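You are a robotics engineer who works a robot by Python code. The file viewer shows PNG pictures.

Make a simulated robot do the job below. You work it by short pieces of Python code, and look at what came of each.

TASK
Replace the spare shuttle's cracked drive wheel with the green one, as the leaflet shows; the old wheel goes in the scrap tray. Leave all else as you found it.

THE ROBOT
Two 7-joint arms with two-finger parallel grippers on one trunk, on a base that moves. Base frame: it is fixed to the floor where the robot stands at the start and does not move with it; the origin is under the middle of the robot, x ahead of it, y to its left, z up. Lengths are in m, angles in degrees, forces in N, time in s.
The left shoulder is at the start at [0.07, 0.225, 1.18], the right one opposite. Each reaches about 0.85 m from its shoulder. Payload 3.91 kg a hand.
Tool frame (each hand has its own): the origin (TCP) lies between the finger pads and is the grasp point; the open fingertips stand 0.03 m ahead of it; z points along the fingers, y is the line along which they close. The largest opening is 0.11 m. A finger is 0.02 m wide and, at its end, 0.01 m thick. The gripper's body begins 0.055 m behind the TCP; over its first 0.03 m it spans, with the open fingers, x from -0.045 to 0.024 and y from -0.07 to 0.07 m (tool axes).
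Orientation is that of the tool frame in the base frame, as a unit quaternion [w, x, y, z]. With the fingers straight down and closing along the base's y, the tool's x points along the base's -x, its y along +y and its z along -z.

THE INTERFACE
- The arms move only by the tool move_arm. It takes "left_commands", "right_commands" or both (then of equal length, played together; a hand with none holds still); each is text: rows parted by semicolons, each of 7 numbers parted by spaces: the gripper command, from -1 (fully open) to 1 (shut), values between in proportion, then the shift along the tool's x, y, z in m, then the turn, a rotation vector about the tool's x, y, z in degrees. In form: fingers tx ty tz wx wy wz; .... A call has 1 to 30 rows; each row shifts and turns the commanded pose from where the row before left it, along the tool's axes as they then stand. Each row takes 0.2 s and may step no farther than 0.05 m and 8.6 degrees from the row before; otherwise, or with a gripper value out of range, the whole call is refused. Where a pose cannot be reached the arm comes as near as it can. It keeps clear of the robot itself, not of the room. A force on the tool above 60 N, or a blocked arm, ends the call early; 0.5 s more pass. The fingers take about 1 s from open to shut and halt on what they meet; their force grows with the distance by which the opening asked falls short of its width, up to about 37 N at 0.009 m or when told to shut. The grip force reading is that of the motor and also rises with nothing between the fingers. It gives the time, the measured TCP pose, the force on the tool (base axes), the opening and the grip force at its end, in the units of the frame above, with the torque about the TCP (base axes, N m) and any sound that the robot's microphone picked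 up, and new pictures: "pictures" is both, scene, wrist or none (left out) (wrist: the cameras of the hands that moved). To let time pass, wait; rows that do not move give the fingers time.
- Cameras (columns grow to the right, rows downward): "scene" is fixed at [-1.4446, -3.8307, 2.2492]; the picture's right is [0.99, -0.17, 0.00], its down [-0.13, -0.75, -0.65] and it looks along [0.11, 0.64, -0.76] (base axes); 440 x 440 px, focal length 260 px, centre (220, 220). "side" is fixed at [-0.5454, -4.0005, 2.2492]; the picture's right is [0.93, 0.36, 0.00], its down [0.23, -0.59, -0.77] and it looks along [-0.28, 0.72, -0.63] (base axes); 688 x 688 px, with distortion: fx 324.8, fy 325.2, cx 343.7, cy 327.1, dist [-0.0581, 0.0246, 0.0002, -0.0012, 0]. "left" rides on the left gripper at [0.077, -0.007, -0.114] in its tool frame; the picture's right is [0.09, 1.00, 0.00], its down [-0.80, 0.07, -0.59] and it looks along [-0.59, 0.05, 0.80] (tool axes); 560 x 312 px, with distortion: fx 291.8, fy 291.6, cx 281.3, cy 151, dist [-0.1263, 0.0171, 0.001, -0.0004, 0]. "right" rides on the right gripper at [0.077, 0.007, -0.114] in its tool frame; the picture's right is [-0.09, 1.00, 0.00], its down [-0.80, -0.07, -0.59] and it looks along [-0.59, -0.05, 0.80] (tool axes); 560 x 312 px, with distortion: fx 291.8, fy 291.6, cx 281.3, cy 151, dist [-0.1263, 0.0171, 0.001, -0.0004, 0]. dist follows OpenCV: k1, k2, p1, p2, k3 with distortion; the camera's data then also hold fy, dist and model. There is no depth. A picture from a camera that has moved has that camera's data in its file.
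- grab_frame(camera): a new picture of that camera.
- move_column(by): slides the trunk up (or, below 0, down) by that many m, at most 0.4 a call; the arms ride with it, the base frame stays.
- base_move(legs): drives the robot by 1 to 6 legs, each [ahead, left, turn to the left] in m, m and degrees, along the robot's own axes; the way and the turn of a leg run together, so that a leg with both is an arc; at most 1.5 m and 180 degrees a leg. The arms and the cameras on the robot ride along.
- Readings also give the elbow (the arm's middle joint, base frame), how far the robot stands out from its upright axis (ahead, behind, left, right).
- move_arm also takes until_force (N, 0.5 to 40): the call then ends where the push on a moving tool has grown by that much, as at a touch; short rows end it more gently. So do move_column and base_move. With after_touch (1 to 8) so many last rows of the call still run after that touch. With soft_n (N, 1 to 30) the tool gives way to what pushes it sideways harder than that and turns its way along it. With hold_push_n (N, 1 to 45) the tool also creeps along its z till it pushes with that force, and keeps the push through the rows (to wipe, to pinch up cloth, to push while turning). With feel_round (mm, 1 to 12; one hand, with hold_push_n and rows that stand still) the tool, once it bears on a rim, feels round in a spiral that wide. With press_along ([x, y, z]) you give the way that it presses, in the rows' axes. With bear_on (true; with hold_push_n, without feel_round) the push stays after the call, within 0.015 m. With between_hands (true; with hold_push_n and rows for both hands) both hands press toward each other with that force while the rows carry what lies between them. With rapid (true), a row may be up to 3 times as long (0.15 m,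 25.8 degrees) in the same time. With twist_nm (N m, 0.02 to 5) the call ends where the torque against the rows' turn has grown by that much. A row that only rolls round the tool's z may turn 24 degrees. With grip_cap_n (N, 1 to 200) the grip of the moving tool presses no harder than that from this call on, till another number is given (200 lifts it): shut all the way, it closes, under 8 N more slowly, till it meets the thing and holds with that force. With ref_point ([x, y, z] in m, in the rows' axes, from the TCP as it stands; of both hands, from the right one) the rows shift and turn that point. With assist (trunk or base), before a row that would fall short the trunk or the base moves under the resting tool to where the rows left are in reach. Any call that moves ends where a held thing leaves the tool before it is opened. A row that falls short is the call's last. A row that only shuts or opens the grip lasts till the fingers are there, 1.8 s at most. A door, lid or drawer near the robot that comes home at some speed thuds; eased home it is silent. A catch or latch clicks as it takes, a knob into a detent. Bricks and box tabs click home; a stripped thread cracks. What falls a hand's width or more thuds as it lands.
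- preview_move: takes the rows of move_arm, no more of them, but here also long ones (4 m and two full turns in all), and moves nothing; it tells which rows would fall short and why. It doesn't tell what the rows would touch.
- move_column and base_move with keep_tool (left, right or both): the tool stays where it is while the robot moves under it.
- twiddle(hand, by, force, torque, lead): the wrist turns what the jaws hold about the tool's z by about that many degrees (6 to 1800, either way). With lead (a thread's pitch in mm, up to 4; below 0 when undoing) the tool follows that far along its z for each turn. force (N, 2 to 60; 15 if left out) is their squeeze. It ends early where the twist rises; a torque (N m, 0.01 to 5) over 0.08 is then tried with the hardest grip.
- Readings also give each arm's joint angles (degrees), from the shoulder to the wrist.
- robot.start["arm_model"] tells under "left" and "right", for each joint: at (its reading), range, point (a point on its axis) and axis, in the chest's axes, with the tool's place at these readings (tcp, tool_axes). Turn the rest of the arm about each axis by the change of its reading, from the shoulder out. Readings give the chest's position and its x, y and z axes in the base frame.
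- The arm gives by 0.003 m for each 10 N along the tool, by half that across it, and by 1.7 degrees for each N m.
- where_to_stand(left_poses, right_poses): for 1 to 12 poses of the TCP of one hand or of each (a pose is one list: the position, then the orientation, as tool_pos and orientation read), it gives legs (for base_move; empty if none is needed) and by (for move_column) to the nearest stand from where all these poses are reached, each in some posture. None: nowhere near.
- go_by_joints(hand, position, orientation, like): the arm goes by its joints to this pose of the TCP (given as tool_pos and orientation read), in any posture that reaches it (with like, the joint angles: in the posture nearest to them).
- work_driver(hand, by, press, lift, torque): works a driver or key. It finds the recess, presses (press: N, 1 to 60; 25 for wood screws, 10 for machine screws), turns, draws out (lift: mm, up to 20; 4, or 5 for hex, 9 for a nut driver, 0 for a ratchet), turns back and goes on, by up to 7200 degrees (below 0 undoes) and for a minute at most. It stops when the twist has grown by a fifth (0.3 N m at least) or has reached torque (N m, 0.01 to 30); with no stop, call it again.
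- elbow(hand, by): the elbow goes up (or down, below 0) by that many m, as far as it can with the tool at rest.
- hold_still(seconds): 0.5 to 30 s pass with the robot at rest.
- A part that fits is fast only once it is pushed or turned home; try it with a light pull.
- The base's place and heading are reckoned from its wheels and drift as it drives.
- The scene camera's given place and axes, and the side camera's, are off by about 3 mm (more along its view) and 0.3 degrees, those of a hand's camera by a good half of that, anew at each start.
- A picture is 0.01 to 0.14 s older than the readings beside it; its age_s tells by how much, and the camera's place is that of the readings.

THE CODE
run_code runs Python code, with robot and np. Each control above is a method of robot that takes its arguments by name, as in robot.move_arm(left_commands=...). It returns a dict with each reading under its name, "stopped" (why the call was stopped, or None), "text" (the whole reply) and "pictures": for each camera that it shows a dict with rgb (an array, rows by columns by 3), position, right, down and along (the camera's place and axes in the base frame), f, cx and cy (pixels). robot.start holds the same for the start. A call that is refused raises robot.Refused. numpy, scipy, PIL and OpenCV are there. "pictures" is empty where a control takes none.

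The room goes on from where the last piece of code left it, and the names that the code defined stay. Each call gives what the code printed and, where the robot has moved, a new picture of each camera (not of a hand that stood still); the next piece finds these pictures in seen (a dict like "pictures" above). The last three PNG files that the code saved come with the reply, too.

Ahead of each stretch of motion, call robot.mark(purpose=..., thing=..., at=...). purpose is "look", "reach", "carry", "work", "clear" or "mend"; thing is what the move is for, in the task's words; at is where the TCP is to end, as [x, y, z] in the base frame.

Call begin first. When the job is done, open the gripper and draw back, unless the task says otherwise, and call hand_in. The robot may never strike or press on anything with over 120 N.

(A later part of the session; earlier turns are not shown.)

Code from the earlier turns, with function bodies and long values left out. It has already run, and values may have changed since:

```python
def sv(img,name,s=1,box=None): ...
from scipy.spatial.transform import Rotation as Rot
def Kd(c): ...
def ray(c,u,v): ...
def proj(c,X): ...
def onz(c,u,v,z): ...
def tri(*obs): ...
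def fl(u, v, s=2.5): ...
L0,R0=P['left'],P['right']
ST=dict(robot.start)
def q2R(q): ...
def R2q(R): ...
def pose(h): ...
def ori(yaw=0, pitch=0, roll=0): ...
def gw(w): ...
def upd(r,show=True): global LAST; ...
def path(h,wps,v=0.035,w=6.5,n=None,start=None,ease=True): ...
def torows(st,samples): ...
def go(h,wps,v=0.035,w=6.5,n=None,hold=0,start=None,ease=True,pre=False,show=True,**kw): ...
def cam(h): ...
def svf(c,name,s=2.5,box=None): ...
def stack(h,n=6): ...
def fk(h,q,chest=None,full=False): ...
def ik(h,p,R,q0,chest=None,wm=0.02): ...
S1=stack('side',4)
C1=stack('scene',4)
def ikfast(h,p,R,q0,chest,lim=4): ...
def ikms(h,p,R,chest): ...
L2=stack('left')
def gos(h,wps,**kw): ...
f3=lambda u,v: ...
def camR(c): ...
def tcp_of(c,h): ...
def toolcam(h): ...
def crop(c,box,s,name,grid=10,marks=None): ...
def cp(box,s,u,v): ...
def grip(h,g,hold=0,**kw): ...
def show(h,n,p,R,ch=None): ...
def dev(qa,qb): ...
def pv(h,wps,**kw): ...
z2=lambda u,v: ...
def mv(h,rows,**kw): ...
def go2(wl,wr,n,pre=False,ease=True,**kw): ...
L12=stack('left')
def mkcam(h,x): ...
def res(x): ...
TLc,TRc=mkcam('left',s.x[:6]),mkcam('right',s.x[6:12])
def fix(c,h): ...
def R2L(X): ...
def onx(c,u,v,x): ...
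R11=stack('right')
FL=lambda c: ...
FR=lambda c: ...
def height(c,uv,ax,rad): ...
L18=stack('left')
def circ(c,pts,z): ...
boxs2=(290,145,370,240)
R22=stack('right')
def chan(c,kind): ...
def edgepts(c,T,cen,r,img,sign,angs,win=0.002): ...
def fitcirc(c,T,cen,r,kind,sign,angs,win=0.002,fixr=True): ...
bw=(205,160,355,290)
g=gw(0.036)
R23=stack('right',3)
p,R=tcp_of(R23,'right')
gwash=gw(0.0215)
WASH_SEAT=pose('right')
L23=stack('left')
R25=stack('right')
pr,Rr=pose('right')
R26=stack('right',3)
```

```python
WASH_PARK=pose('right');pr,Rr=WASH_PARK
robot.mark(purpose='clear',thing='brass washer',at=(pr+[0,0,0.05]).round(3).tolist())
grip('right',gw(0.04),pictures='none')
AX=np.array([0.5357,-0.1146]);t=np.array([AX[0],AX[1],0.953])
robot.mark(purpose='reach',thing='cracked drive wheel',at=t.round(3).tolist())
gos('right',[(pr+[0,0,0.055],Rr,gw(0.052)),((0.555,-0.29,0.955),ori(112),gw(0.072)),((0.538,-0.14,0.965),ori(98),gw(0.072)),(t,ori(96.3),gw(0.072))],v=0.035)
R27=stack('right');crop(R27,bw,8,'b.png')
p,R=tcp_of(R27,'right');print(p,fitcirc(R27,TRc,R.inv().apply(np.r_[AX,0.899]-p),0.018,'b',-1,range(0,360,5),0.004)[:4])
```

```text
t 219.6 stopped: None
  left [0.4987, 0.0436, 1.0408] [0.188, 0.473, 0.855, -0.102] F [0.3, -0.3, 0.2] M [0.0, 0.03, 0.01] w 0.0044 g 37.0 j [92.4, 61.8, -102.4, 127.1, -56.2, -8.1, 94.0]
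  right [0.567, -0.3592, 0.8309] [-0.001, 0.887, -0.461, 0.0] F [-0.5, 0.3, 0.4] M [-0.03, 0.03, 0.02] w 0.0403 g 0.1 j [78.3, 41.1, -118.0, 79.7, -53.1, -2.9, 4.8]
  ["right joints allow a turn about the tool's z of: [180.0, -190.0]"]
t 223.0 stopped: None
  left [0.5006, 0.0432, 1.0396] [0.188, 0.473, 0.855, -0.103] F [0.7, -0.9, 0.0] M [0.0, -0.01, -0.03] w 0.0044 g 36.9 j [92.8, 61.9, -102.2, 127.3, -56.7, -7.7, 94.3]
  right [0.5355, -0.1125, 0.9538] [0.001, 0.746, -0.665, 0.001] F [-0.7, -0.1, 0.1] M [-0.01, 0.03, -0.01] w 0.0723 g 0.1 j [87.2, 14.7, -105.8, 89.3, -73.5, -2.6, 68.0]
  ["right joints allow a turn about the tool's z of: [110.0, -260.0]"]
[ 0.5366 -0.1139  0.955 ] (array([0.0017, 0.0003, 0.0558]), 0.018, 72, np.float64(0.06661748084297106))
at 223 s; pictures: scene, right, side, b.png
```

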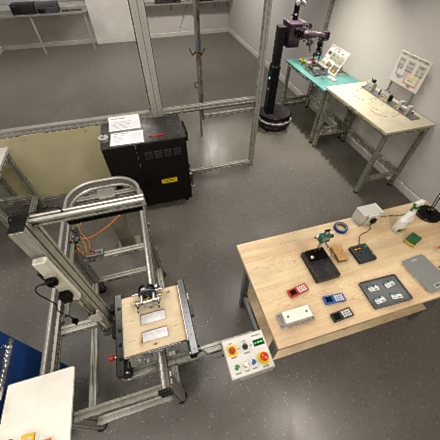

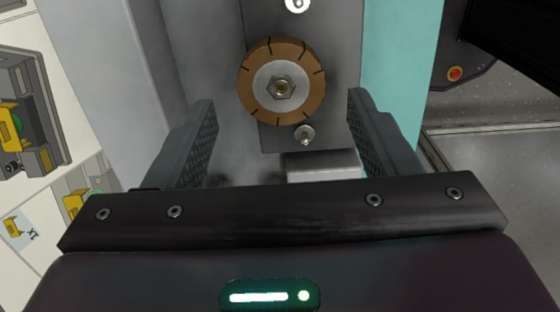

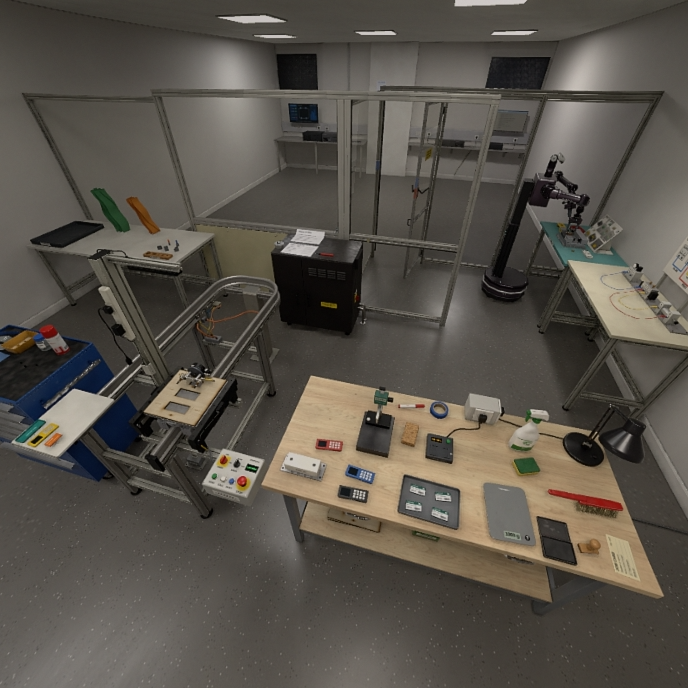

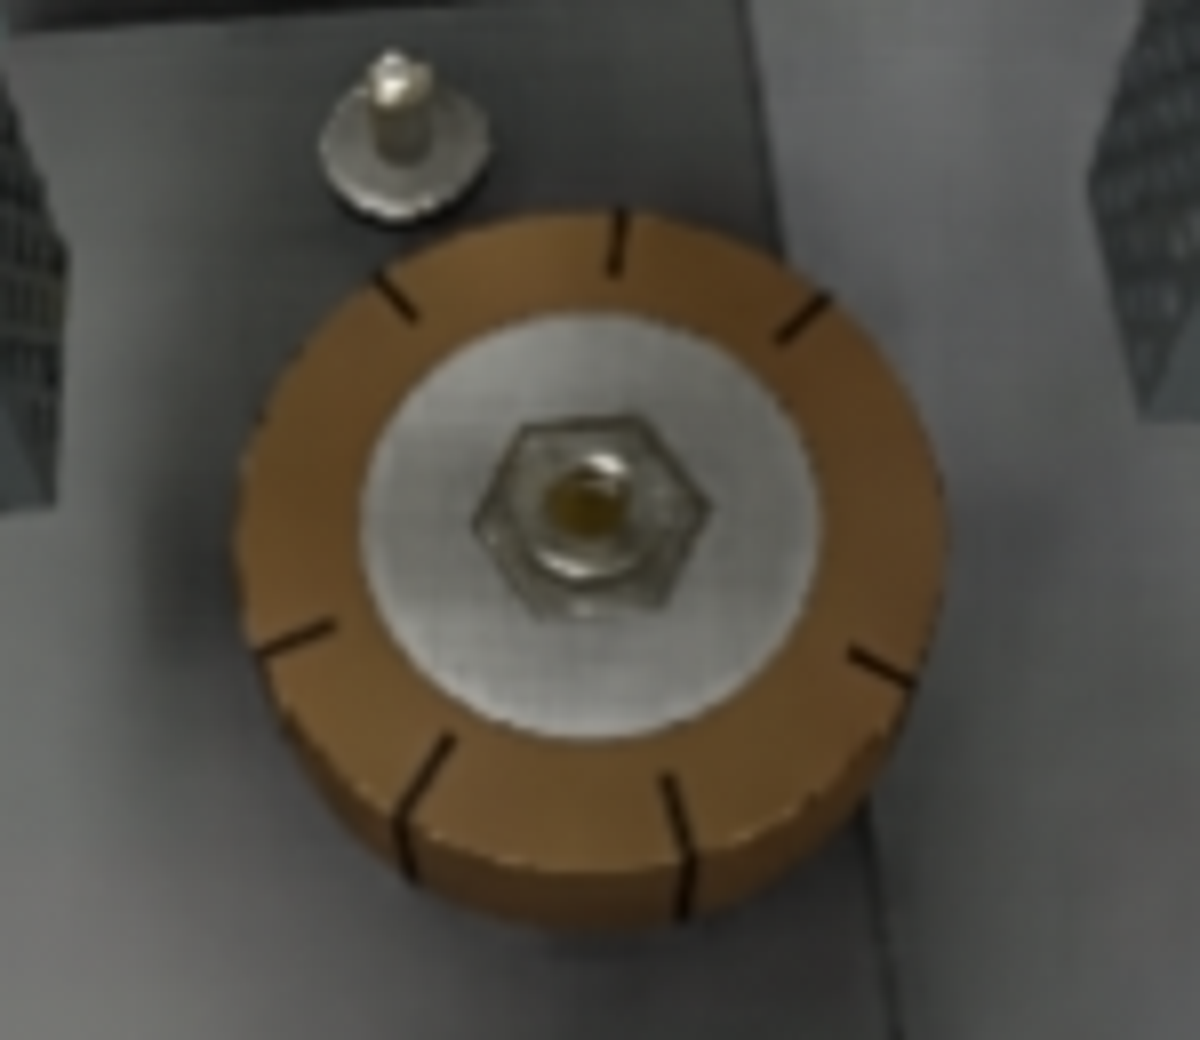

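```python
def hexang(T,pts,z):
    X=np.array([onz(T,*p,z) for p in pts])[:,:2];c=X.mean(0);a=np.arctan2(*(X-c).T[::-1])
    return c,np.linalg.norm(X-c,axis=1).mean(),np.degrees(np.angle(np.exp(6j*a).mean())/6)%60
print('shaft hex in tool',hexang(TRc,[cp(bw,8,*p) for p in((474,522),(524,425),(641,416),(712,507),(663,606),(539,617))],0.0558))
print('tyre',fitcirc(R27,TRc,[0.0017,0.0003,0.0558],0.028,'rb',-1,list(range(100,261,5)),0.002,fixr=False)[:4])
g=gw(0.068)
mv('right',[(g,0.001,0.0002,0.012),(g,0.0007,0.0001,0.014),(g,0,0,0.01),(g,0,0,0.0055)],until_force=4,pictures='none')
gwh=gw(0.047)
mv('right',[(gwh,),(gwh,),(gwh,)])
WHEEL_SEAT=pose('right');R28=stack('right');crop(R28,(195,140,365,290),7,'b.png')
p,R=tcp_of(R28,'right');print(p,fitcirc(R28,TRc,[0,0,0.014],0.018,'b',-1,range(0,360,5),0.003)[:4])
```

```text
shaft hex in tool (array([0.0017, 0.0001]), np.float64(0.009406004953641247), np.float64(30.147838906090126))
tyre (array([0.0018, 0.0003, 0.0558]), np.float64(0.027829565812315122), 33, np.float64(0.06665834526625031))
t 225.2 stopped: None
  left [0.5006, 0.0432, 1.0396] [0.188, 0.473, 0.855, -0.103] F [0.2, -0.3, -0.3] M [0.01, -0.01, 0.01] w 0.0044 g 37.0 j [92.6, 61.8, -102.3, 127.2, -56.5, -7.8, 94.2]
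  right [0.5371, -0.1144, 0.9103] [0.003, 0.743, -0.669, 0.0] F [-0.4, 0.2, -0.2] M [0.01, -0.06, 0.01] w 0.068 g 0.0 j [83.4, 13.0, -109.6, 84.7, -68.6, -4.6, 65.9]
  ["right joints allow a turn about the tool's z of: [110.0, -260.0]"]
t 226.3 stopped: None
  left [0.5004, 0.0429, 1.0398] [0.188, 0.473, 0.855, -0.103] F [-0.7, -0.1, 0.4] M [0.0, -0.01, 0.0] w 0.0044 g 36.8 j [92.6, 61.8, -102.3, 127.2, -56.5, -7.8, 94.2]
  right [0.5359, -0.1153, 0.9111] [0.002, 0.743, -0.669, -0.001] F [-2.7, -1.9, 0.1] M [-0.03, 0.01, 0.03] w 0.0546 g 29.2 j [83.4, 13.3, -109.5, 85.0, -68.5, -4.6, 65.8]
  ["right joints allow a turn about the tool's z of: [110.0, -260.0]"]
[ 0.5355 -0.1157  0.9127] (array([-0.0017, -0.0001,  0.013 ]), 0.018, 72, np.float64(0.060679072447120466))
at 226 s; pictures: scene, right, side, b.png
```

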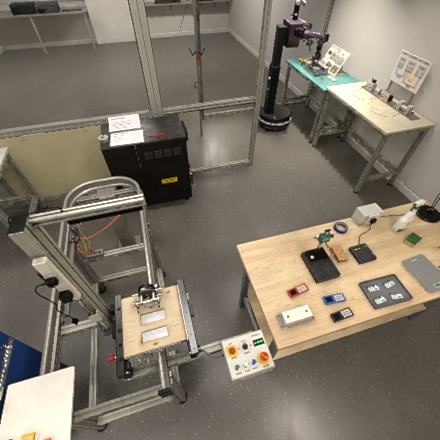

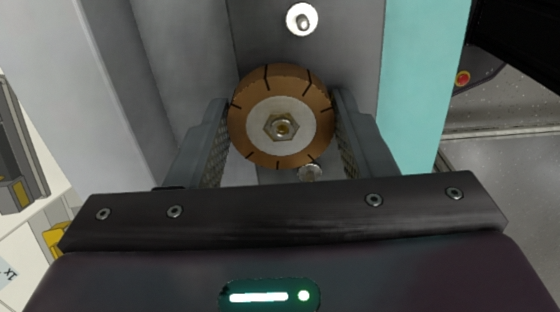

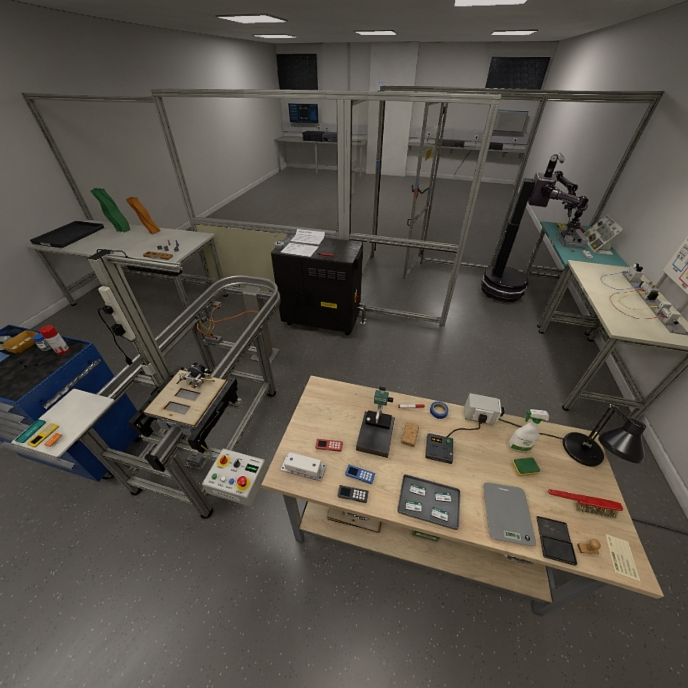

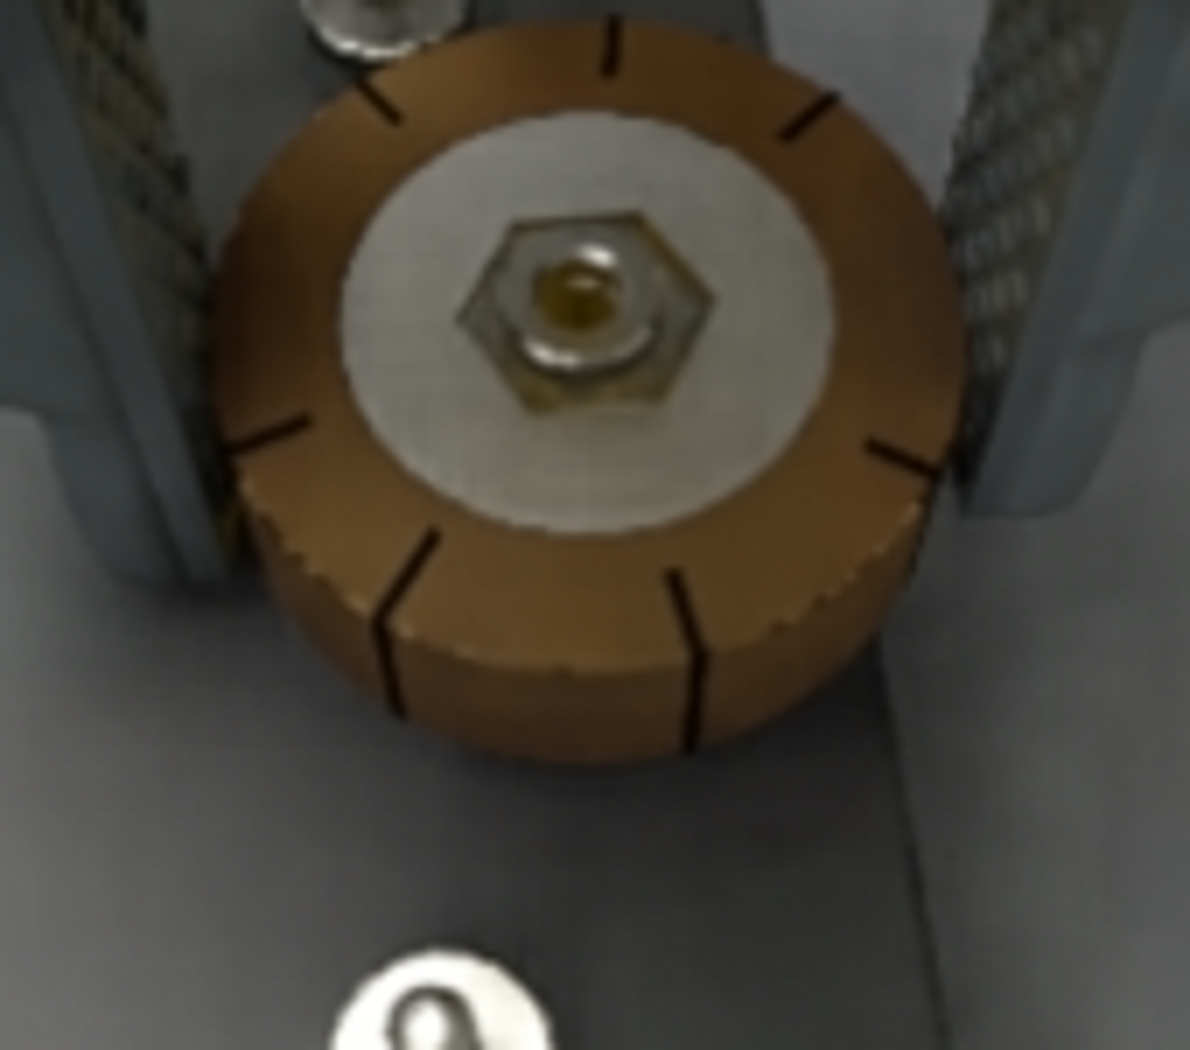

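```python
pr,Rr=pose('right')
robot.mark(purpose='work',thing='cracked drive wheel (pull off the shaft)',at=(pr+[0,0,0.045]).round(3).tolist())
mv('right',[(gwh,0,0,-0.004)]*6+[(gwh,0,0,-0.007)]*3,until_force=25,soft_n=4)
L24=stack('left');R29=stack('right');crop(L24,(280,145,380,260),9,'a.png');crop(R29,(195,140,365,312),6,'b.png')
```

```text
t 228.8 stopped: None
  left [0.5005, 0.0431, 1.0397] [0.188, 0.473, 0.855, -0.103] F [0.0, 0.1, 0.1] M [0.02, 0.03, 0.01] w 0.0044 g 37.0 j [92.6, 61.9, -102.3, 127.3, -56.5, -7.8, 94.2]
  right [0.5361, -0.1162, 0.9559] [0.0, 0.743, -0.669, -0.001] F [1.0, 0.3, -0.6] M [-0.02, 0.01, 0.0] w 0.0546 g 29.1 j [87.4, 15.2, -106.0, 89.6, -73.3, -2.5, 68.3]
  ["right joints allow a turn about the tool's z of: [110.0, -260.0]"]
at 229 s; pictures: scene, right, side, a.png, b.png
```

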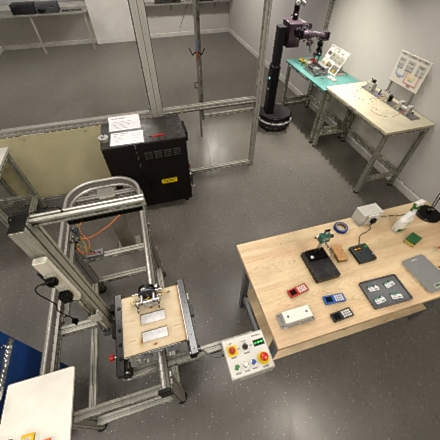

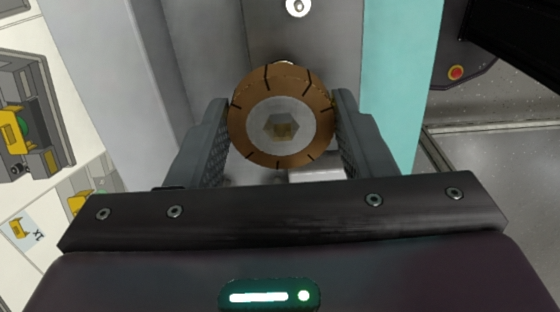

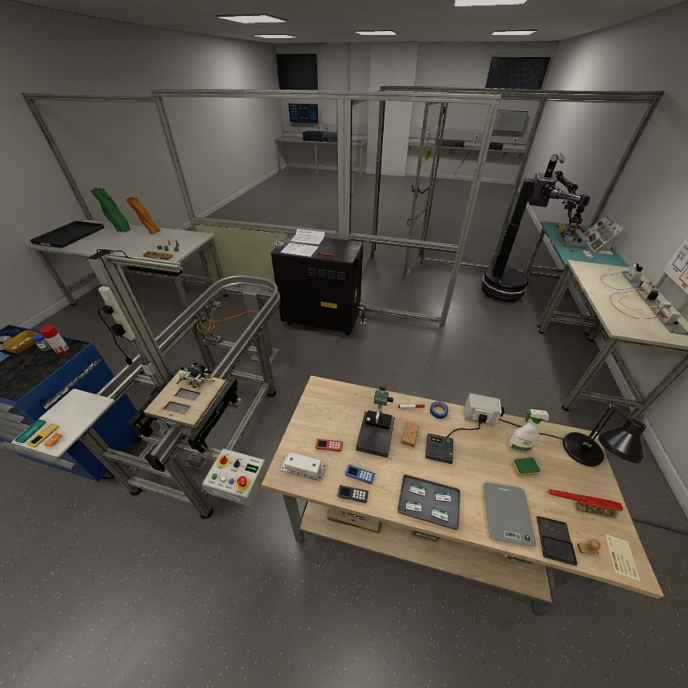

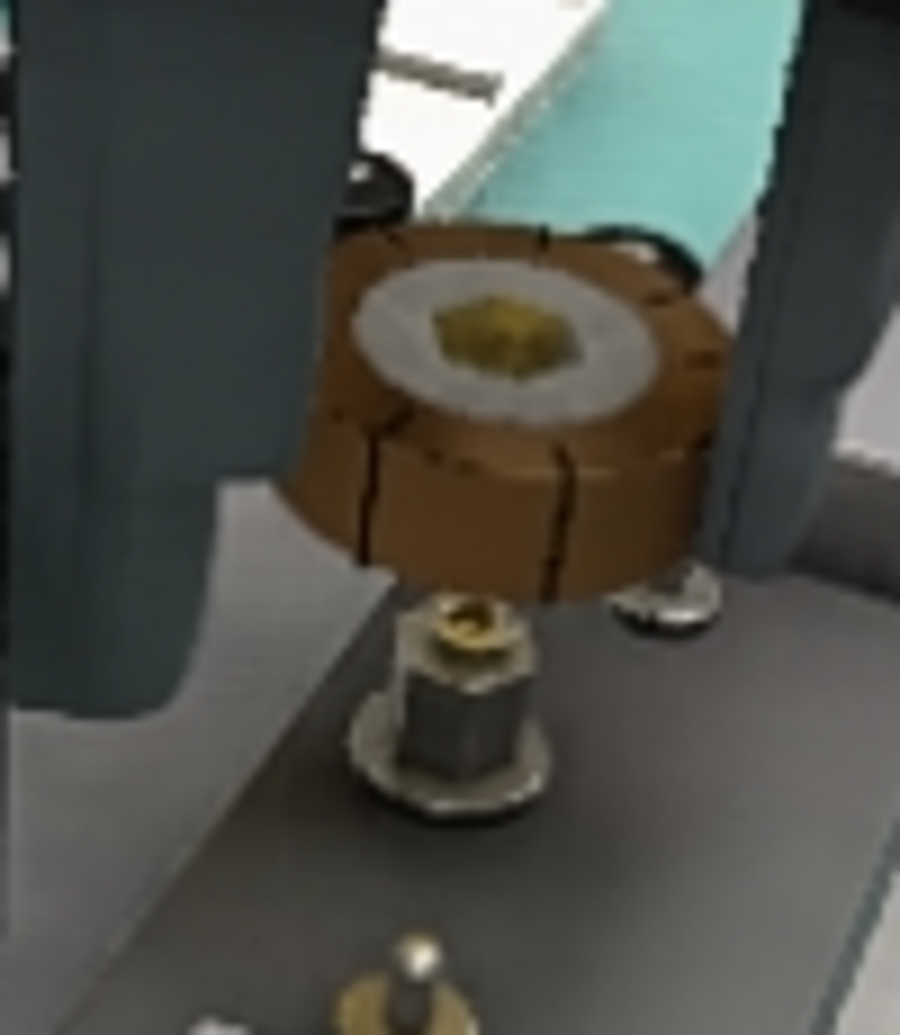

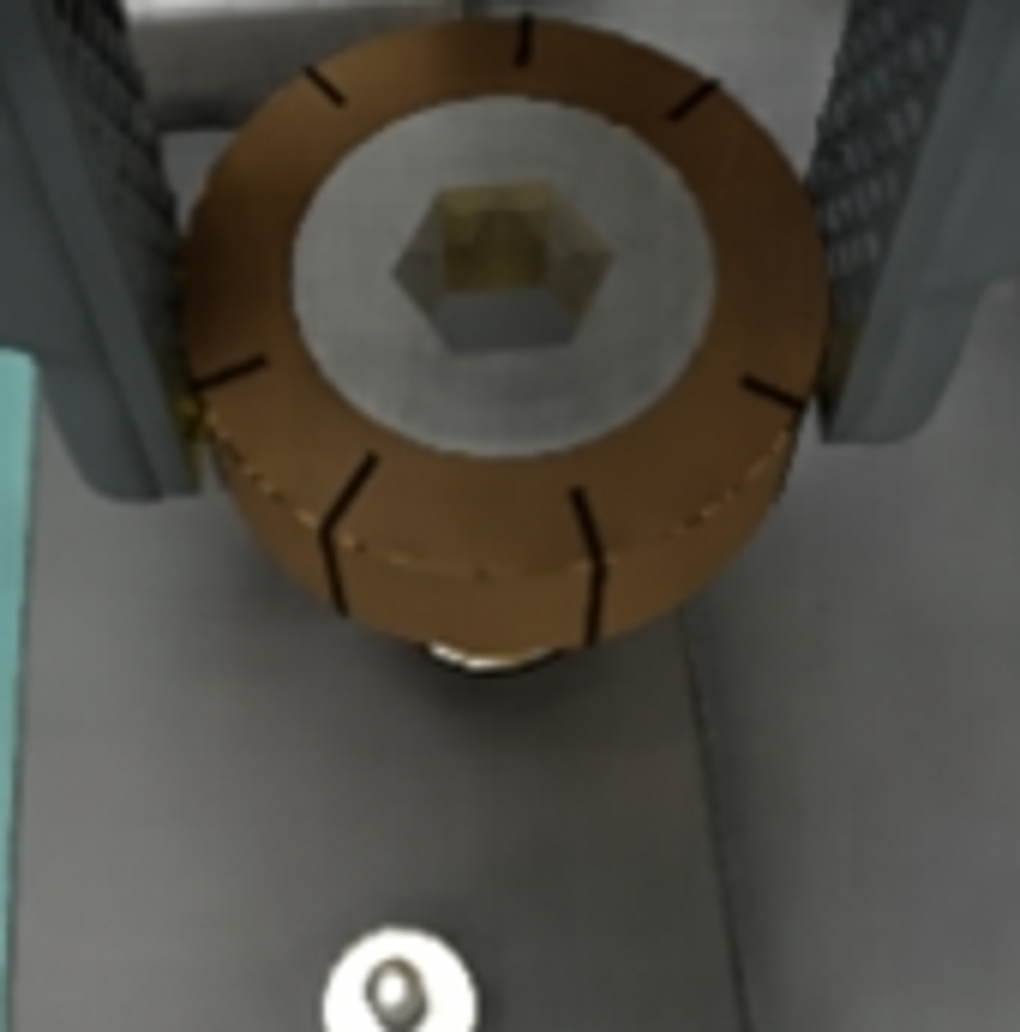

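```python
print('leg side',onz(S1,460+385/6,200+480/6,0.0),'leg top',onz(S1,460+493/6,200+180/6,0.76),'corner',onz(S1,460+483/6,200+130/6,0.80),onz(C1,240+323/7,40+142/7,0.80))
print('corner R11',onz(FR(R11),*f3(235,541),0.80))
print('tray',[onz(FL(L2),*fl(u,v),0.83) for u,v in((322,592),(530,563),(549,712),(313,748))])
print('green',onz(FR(R22),*(np.array([97,154])),0.818),onz(fix(L0,'left'),*fl(717,705),0.818))
A0=np.array(ST['chest axes']);ch=np.array(ST['chest position']);print(ch,ST['robot x, y, heading'])
def reach(h,p,R,base,q0,dz=0):
    # base: (dx,dy,heading) from the present stand
    Rz=Rot.from_euler('z',-base[2],degrees=True);c=ch+[base[0],base[1],dz]
    return ikfast(h,Rz.apply(np.array(p)-c),Rz*R,q0,[0,0,0],lim=3)
for base in ((0.02,0.24,0),(0.04,0.22,0),(0.03,0.21,10),(0.04,0.2,15),(0.02,0.24,12),(0.02,0.2,20)):
    c=np.array([0.08+base[0],-0.09+base[1]])
    print(base,'leg gap',round(np.linalg.norm(c-[0.36,0.39])-0.265-0.03,3),'tray',reach('right',(0.69,0.215,0.84),ori(106),base,ST['right_joint angles']),'green',reach('right',(0.56,0.13,0.832),ori(96),base,ST['right_joint angles']))
```

```text
leg side [0.3876 0.4057 0.    ] leg top [0.3397 0.2578 0.76  ] corner [0.3215 0.4228 0.8   ] [0.2987 0.3827 0.8   ]
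corner R11 [0.3263 0.4218 0.8   ]
tray [array([0.7256, 0.3306, 0.83  ]), array([0.765 , 0.1817, 0.83  ]), array([0.6624, 0.1474, 0.83  ]), array([0.6194, 0.2982, 0.83  ])]
green [0.5649 0.1293 0.818 ] [0.5618 0.1318 0.818 ]
[ 0.088  -0.0901  1.3246] [0.0802, -0.0893, -0.1]
(0.02, 0.24, 0) leg gap 0.059 tray (array([  77.,  -20., -144.,   31.,  -44.,   31.,   56.]), 0.03135081987579062) green (array([  67.,   10., -102.,   69.,  -67.,  -15.,   52.]), 4.902612130890298e-16)
(0.04, 0.22, 0) leg gap 0.059 tray (array([  80.,  -20., -144.,   37.,  -42.,   29.,   61.]), 0.03332321600428602) green (array([  67.,    8., -103.,   72.,  -67.,  -16.,   57.]), 2.7755575615628914e-16)
(0.03, 0.21, 10) leg gap 0.073 tray (array([  72.,  -19., -144.,   19.,  -52.,   35.,   53.]), 2.280495547436336e-13) green (array([  67.,   20., -102.,   79.,  -66.,  -17.,   62.]), 2.3551386880256624e-16)
(0.04, 0.2, 15) leg gap 0.074 tray (array([  69.,   -6., -102.,   25.,  -67.,   -0.,   32.]), 9.618818769909475e-16) green (array([  66.,   25., -102.,   85.,  -66.,  -19.,   66.]), 3.4219371797089426e-16)
(0.02, 0.24, 12) leg gap 0.059 tray (array([  71.,   -9., -115.,   21.,  -64.,   13.,   33.]), 3.554447978966673e-16) green (array([  66.,   28., -101.,   83.,  -65.,  -18.,   60.]), 6.342923343242401e-16)
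(0.02, 0.2, 20) leg gap 0.087 tray (array([  69.,    2., -100.,   29.,  -67.,   -1.,   33.]), 2.5438405243138006e-16) green (array([  65.,   32., -100.,   86.,  -65.,  -19.,   66.]), 1.4946834900704541e-16)
at 229 s; pictures: none, as the robot has not moved
```

```python
print([onz(S1,460+u/6,200+v/6,0.03) for u,v in((10,385),(100,397),(375,430),(590,458))])
print('L2 fence',[onz(FL(L2),*fl(u,v),0.0) for u,v in((10,640),(150,645))])
print(ST['stands out'],ST['left_elbow'],ST['right_elbow'])
S2=stack('side',3);sv(S2['rgb'],'s.png',4,(400,60,688,340))
```

```text
[array([-0.4625,  0.4811,  0.03  ]), array([-0.2547,  0.5018,  0.03  ]), array([0.3645, 0.5842, 0.03  ]), array([0.8332, 0.6368, 0.03  ])]
L2 fence [array([0.8078, 1.4899, 0.    ]), array([0.8534, 1.1512, 0.    ])]
[0.513, 0.265, 0.55, 0.353] [0.3124, 0.393, 1.3236] [0.4437, -0.3769, 1.3087]
at 229 s; pictures: s.png
```

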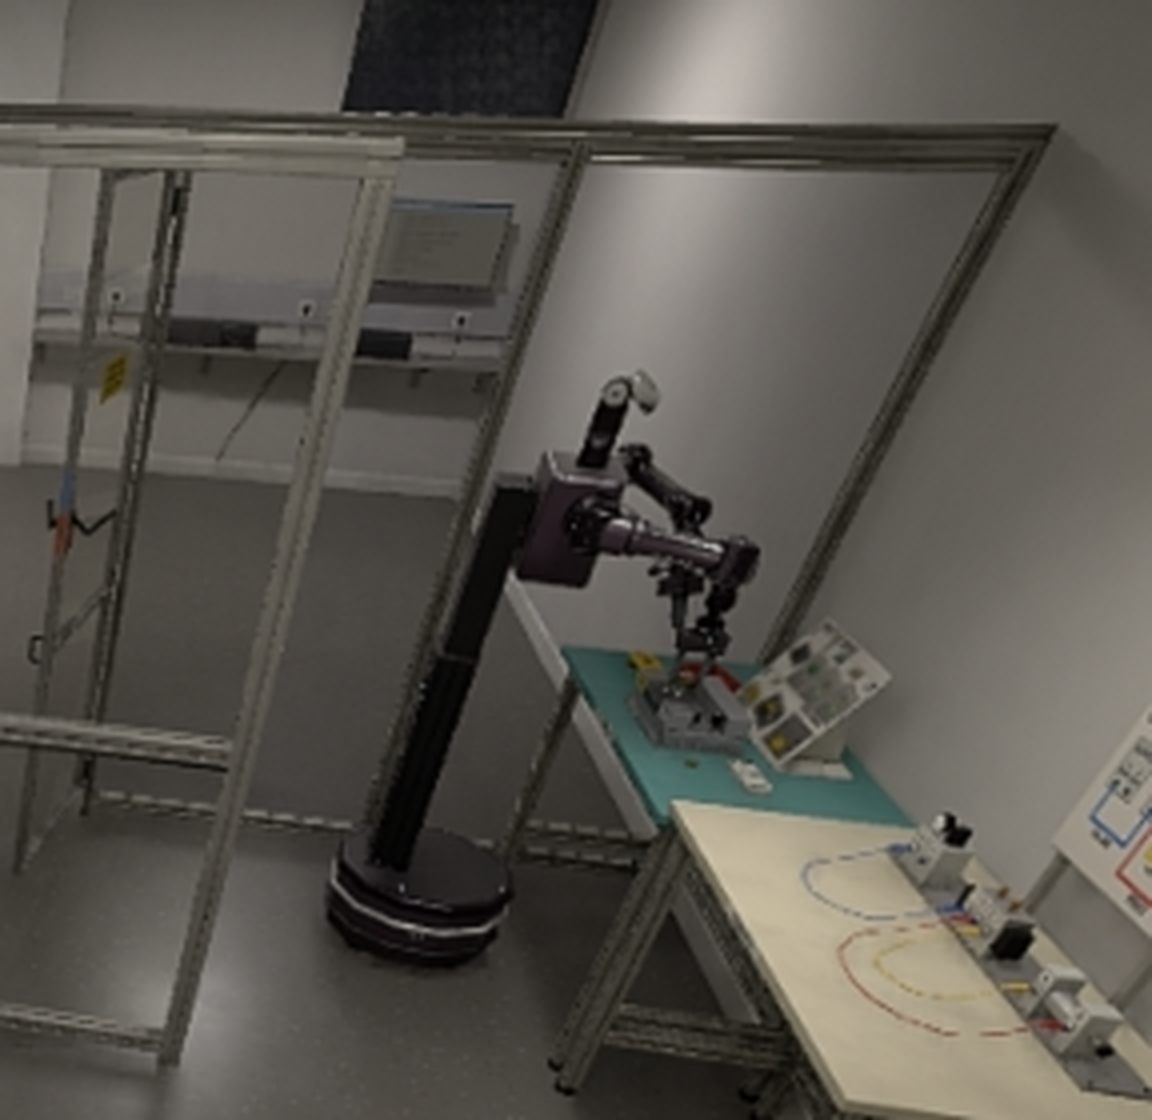

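```python
print('wall top',tri((FR(R11),*f3(1283,703)),(FL(L12),*f3(886,553))),tri((FR(R11),*f3(727,472)),(FL(L18),*f3(552,820))))
base=(0.16,-0.04,42)
print('tray',reach('right',(0.69,0.225,0.835),ori(130),base,ST['right_joint angles']),'green',reach('right',(0.563,0.13,0.832),ori(130),base,ST['right_joint angles']))
th=np.radians(42);leg=(th/2)/np.sin(th/2)*Rot.from_euler('z',-th/2).apply([0.16,-0.04,0]);print(leg)
b0=np.array([0.0802,-0.0893,0])
for s_ in np.linspace(0.1,1,7):
    a=th*s_;d=Rot.from_euler('z',a/2).apply(leg*s_)*np.sin(a/2)/(a/2);Rz=Rot.from_euler('z',a)
    f=lambda X:(b0+d+Rz.apply(np.array(X)-b0)).round(3)
    print(round(s_,2),'base',f(b0)[:2],'Lelbow',f(ST['left_elbow']),'Rtcp',f(ST['right_tool_pos']),'Relbow',f(ST['right_elbow']),'keytip',f(pose('left')[0]+pose('left')[1].apply([0,0,0.092])))
```

```text
wall top (array([ 0.6364, -0.252 ,  0.8946]), [0.0004, 0.0004]) (array([0.6031, 0.043 , 0.8948]), [0.0011, 0.0011])
tray (array([  68.,   -9., -104.,   23.,  -66.,    1.,   36.]), 5.959374814064025e-16) green (array([  67.,   13., -104.,   80.,  -67.,  -19.,   67.]), 1.736457332957325e-16)
[ 0.1381 -0.0968  0.    ]
0.1 base [ 0.094 -0.098] Lelbow [0.291 0.4   1.324] Rtcp [ 0.551 -0.092  0.956] Relbow [ 0.478 -0.359  1.309] keytip [0.527 0.033 0.956]
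0.25 base [ 0.117 -0.11 ] Lelbow [0.257 0.406 1.324] Rtcp [ 0.57  -0.054  0.956] Relbow [ 0.527 -0.327  1.309] keytip [0.532 0.068 0.956]
0.4 base [ 0.14  -0.119] Lelbow [0.223 0.409 1.324] Rtcp [ 0.585 -0.013  0.956] Relbow [ 0.571 -0.29   1.309] keytip [0.534 0.104 0.956]
0.55 base [ 0.165 -0.126] Lelbow [0.189 0.409 1.324] Rtcp [0.595 0.028 0.956] Relbow [ 0.612 -0.248  1.309] keytip [0.531 0.139 0.956]
0.7 base [ 0.19 -0.13] Lelbow [0.155 0.404 1.324] Rtcp [0.6   0.07  0.956] Relbow [ 0.648 -0.202  1.309] keytip [0.525 0.174 0.956]
0.85 base [ 0.215 -0.131] Lelbow [0.122 0.396 1.324] Rtcp [0.601 0.113 0.956] Relbow [ 0.678 -0.152  1.309] keytip [0.515 0.207 0.956]
1.0 base [ 0.24  -0.129] Lelbow [0.09  0.384 1.324] Rtcp [0.597 0.156 0.956] Relbow [ 0.703 -0.1    1.309] keytip [0.501 0.24  0.956]
at 229 s; pictures: none, as the robot has not moved
```

```python
robot.mark(purpose='carry',thing='cracked drive wheel (to the scrap tray)',at=[0.69,0.225,0.835])
upd(robot.base_move(legs=[[0.138,-0.097,42]]))
print(ST['robot x, y, heading'],ST['chest position'],ST['left_elbow'])
L25=stack('left',3);R30=stack('right');svf(L25,'l.png',2.5);svf(R30,'r.png',2.5)
```

```text
t 231.2 stopped: None
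  left [0.4632, 0.2511, 1.0414] [0.213, 0.139, 0.967, -0.029] F [-0.3, 1.2, -0.6] M [0.0, -0.01, 0.01] w 0.0044 g 37.0 j [92.7, 61.9, -102.2, 127.4, -56.5, -7.9, 94.3]
  right [0.5976, 0.1556, 0.9572] [0.0, 0.933, -0.361, 0.0] F [-0.8, -0.2, -0.8] M [-0.05, -0.03, -0.03] w 0.0546 g 29.7 j [87.5, 15.2, -105.9, 89.7, -73.3, -2.6, 68.3]
  []
[0.2423, -0.1283, 41.5] [0.2437, -0.124, 1.3238] [0.0936, 0.3859, 1.3255]
at 231 s; pictures: scene, right, left, side, l.png, r.png
```

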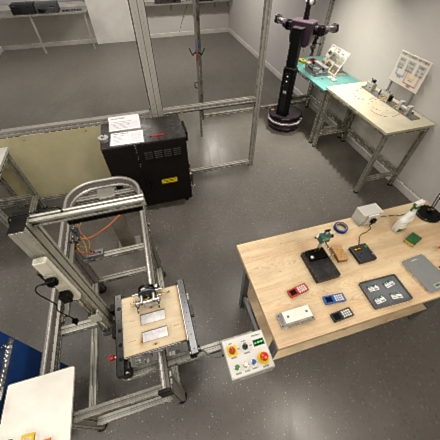

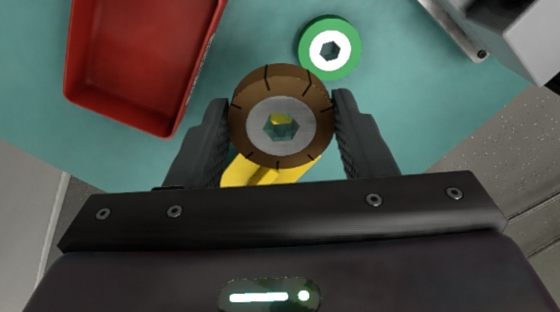

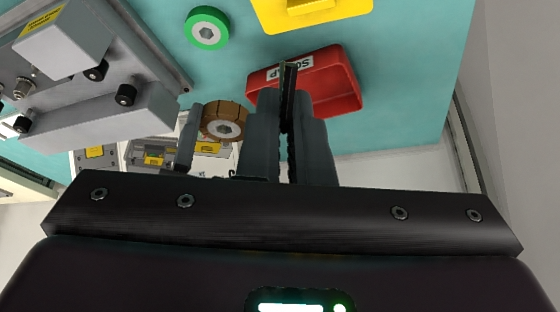

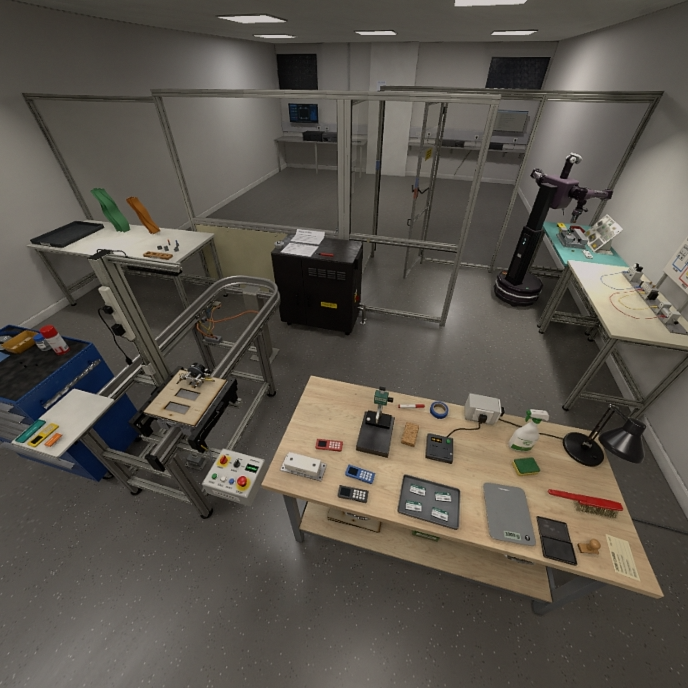

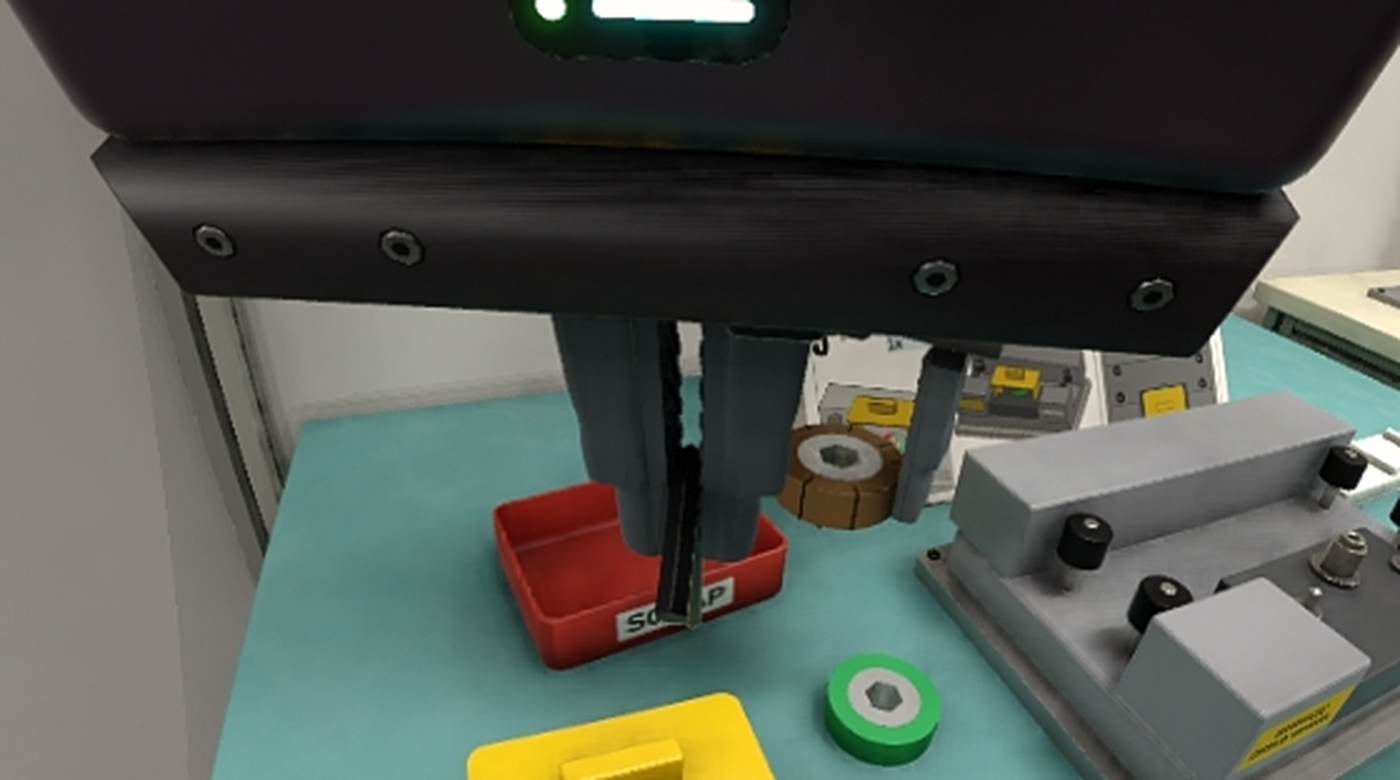

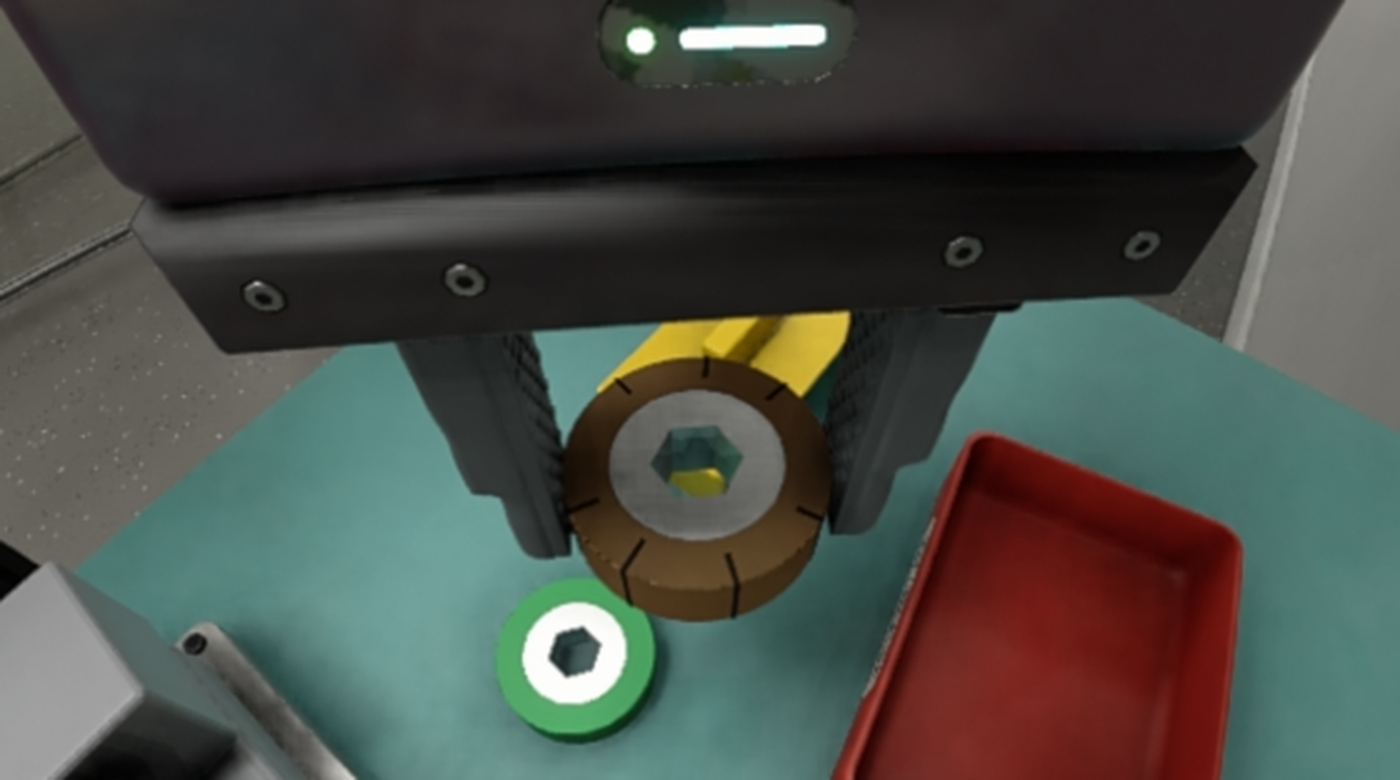

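```python
a,b=FL(L25),FR(R30)
print('rim FL',tri((a,*fl(545,622)),(b,*fl(978,437))),'BL',tri((a,*fl(496,510)),(b,*fl(1237,535))))
for z in (0.835,):print([onz(a,*fl(*p),z) for p in((545,622),(496,510),(785,542))],[onz(b,*fl(*p),z) for p in((978,437),(1237,535))])
print('green',tri((a,*fl(883,696)),(b,*fl(575,652))))
p,R=tcp_of(R30,'right');c0=R.inv().apply(onz(b,*fl(575,652),0.818)-p)
cen,r,n,e,P_=fitcirc(R30,TRc,c0,0.018,'r',-1,range(0,360,5),0.003,fixr=False);print(cen,r,n,e,p+R.apply(cen))
bg=(195,225,270,300);crop(R30,bg,12,'a.png',marks=P_)
```

```text
rim FL (array([0.6269, 0.2892, 0.8364]), [0.0011, 0.0011]) BL (array([0.7257, 0.3174, 0.8375]), [0.0001, 0.0001])
[array([0.6294, 0.2901, 0.835 ]), array([0.7289, 0.3176, 0.835 ]), array([0.6713, 0.1494, 0.835 ])] [array([0.6263, 0.2892, 0.835 ]), array([0.7266, 0.3198, 0.835 ])]
green (array([0.5674, 0.1276, 0.8169]), [0.0011, 0.0011])
[-0.0037  0.0428  0.1392] 0.018140033187928555 72 0.07669375531549338 [0.5668 0.1265 0.818 ]
at 231 s; pictures: a.png
```

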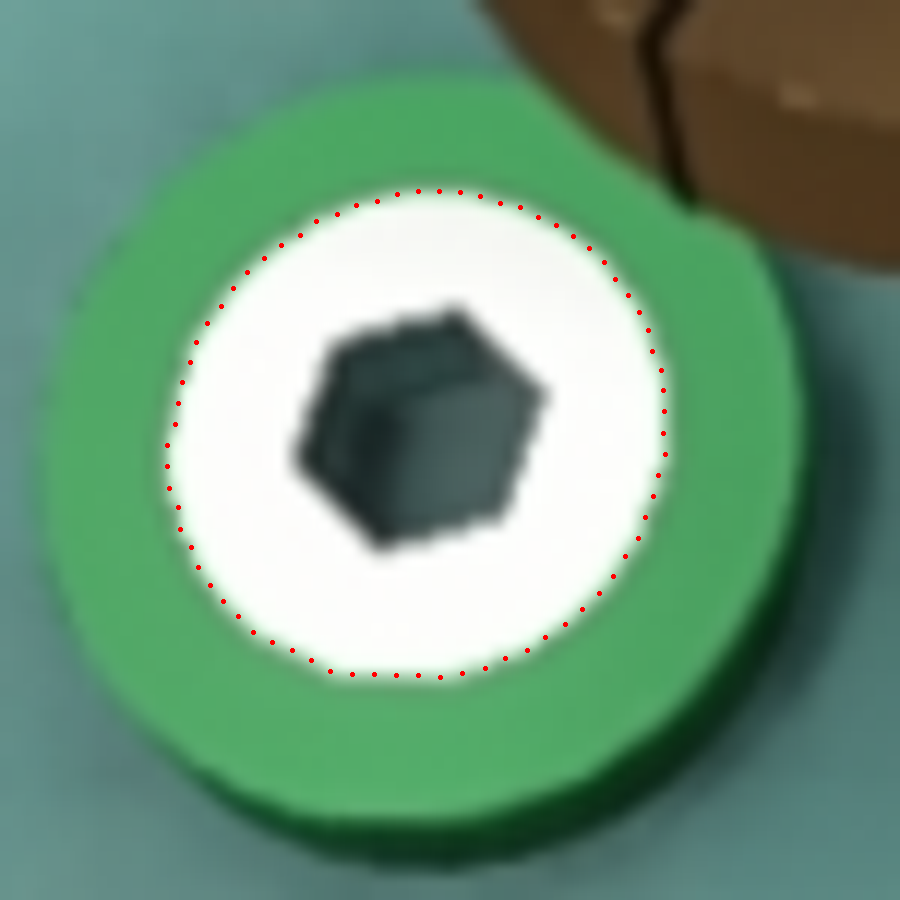

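```python
hx=hexang(TRc,[cp(bg,12,*p) for p in((291,459),(332,343),(458,301),(551,393),(506,518),(381,555))],0.1392);print(hx)
yaw_now=np.degrees(np.arctan2(*(-R.as_matrix()[:2,0])[::-1]));print(yaw_now)
# tool z points down: turning the hand by +d about tool z lowers yaw by d and lowers the hex angle seen in the tool by d
YG=yaw_now-(hx[2]-30.15);print('grip yaw',YG)
wps=[((0.67,0.205,0.935),ori(155),None),((0.698,0.226,0.885),ori(162),None),((0.698,0.226,0.85),ori(162),None)]
print(pv('right',wps+[((0.698,0.226,0.828),ori(162),None)],v=0.025))
gos('right',wps,v=0.025,pictures='none')
mv('right',[(gwh,0,0,0.004)]*2+[(gwh,0,0,0.002)]*7,until_force=3)
L26=stack('left',3);svf(L26,'l.png',2.5)
```

```text
(array([-0.0038,  0.0427]), np.float64(0.00962039102303778), np.float64(17.895204569121585))
137.74350478575852
grip yaw 149.99830021663692
(11, 'every row is in reach')
t 234.4 stopped: None
  left [0.4661, 0.2521, 1.04] [0.213, 0.138, 0.967, -0.03] F [-0.6, 0.0, -0.2] M [-0.01, -0.01, -0.05] w 0.0044 g 37.0 j [91.6, 61.6, -102.9, 126.8, -55.4, -8.8, 93.4]
  right [0.699, 0.228, 0.8482] [0.001, 0.987, -0.158, -0.001] F [-1.6, -0.2, -0.6] M [0.02, 0.01, 0.02] w 0.0546 g 30.1 j [75.4, -5.8, -121.7, 35.1, -59.8, 14.7, 18.7]
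  ["right joints allow a turn about the tool's z of: [270.0, -210.0]"]
t 236.3 stopped: stopped in row 7 (right hand): the force on the tool changed by as much as was asked; the commanded pose now lies on the row's line, as far along as the tool got
  left [0.4659, 0.252, 1.0398] [0.213, 0.138, 0.967, -0.03] F [0.4, -0.1, 0.3] M [0.0, 0.04, 0.01] w 0.0044 g 36.6 j [91.7, 61.6, -102.9, 126.8, -55.5, -8.8, 93.4]
  right [0.6985, 0.2272, 0.8347] [0.001, 0.987, -0.158, -0.002] F [-0.5, -0.4, -0.7] M [-0.01, -0.01, 0.0] w 0.0546 g 28.8 j [73.2, -8.3, -124.0, 30.0, -58.5, 16.9, 17.9]
  ["right joints allow a turn about the tool's z of: [270.0, -210.0]", "stopped in row 7 (right hand): the force on the tool changed by as much as was asked; the commanded pose now lies on the row's line, as far along as the tool got"]
at 236 s; pictures: scene, right, side, l.png
```

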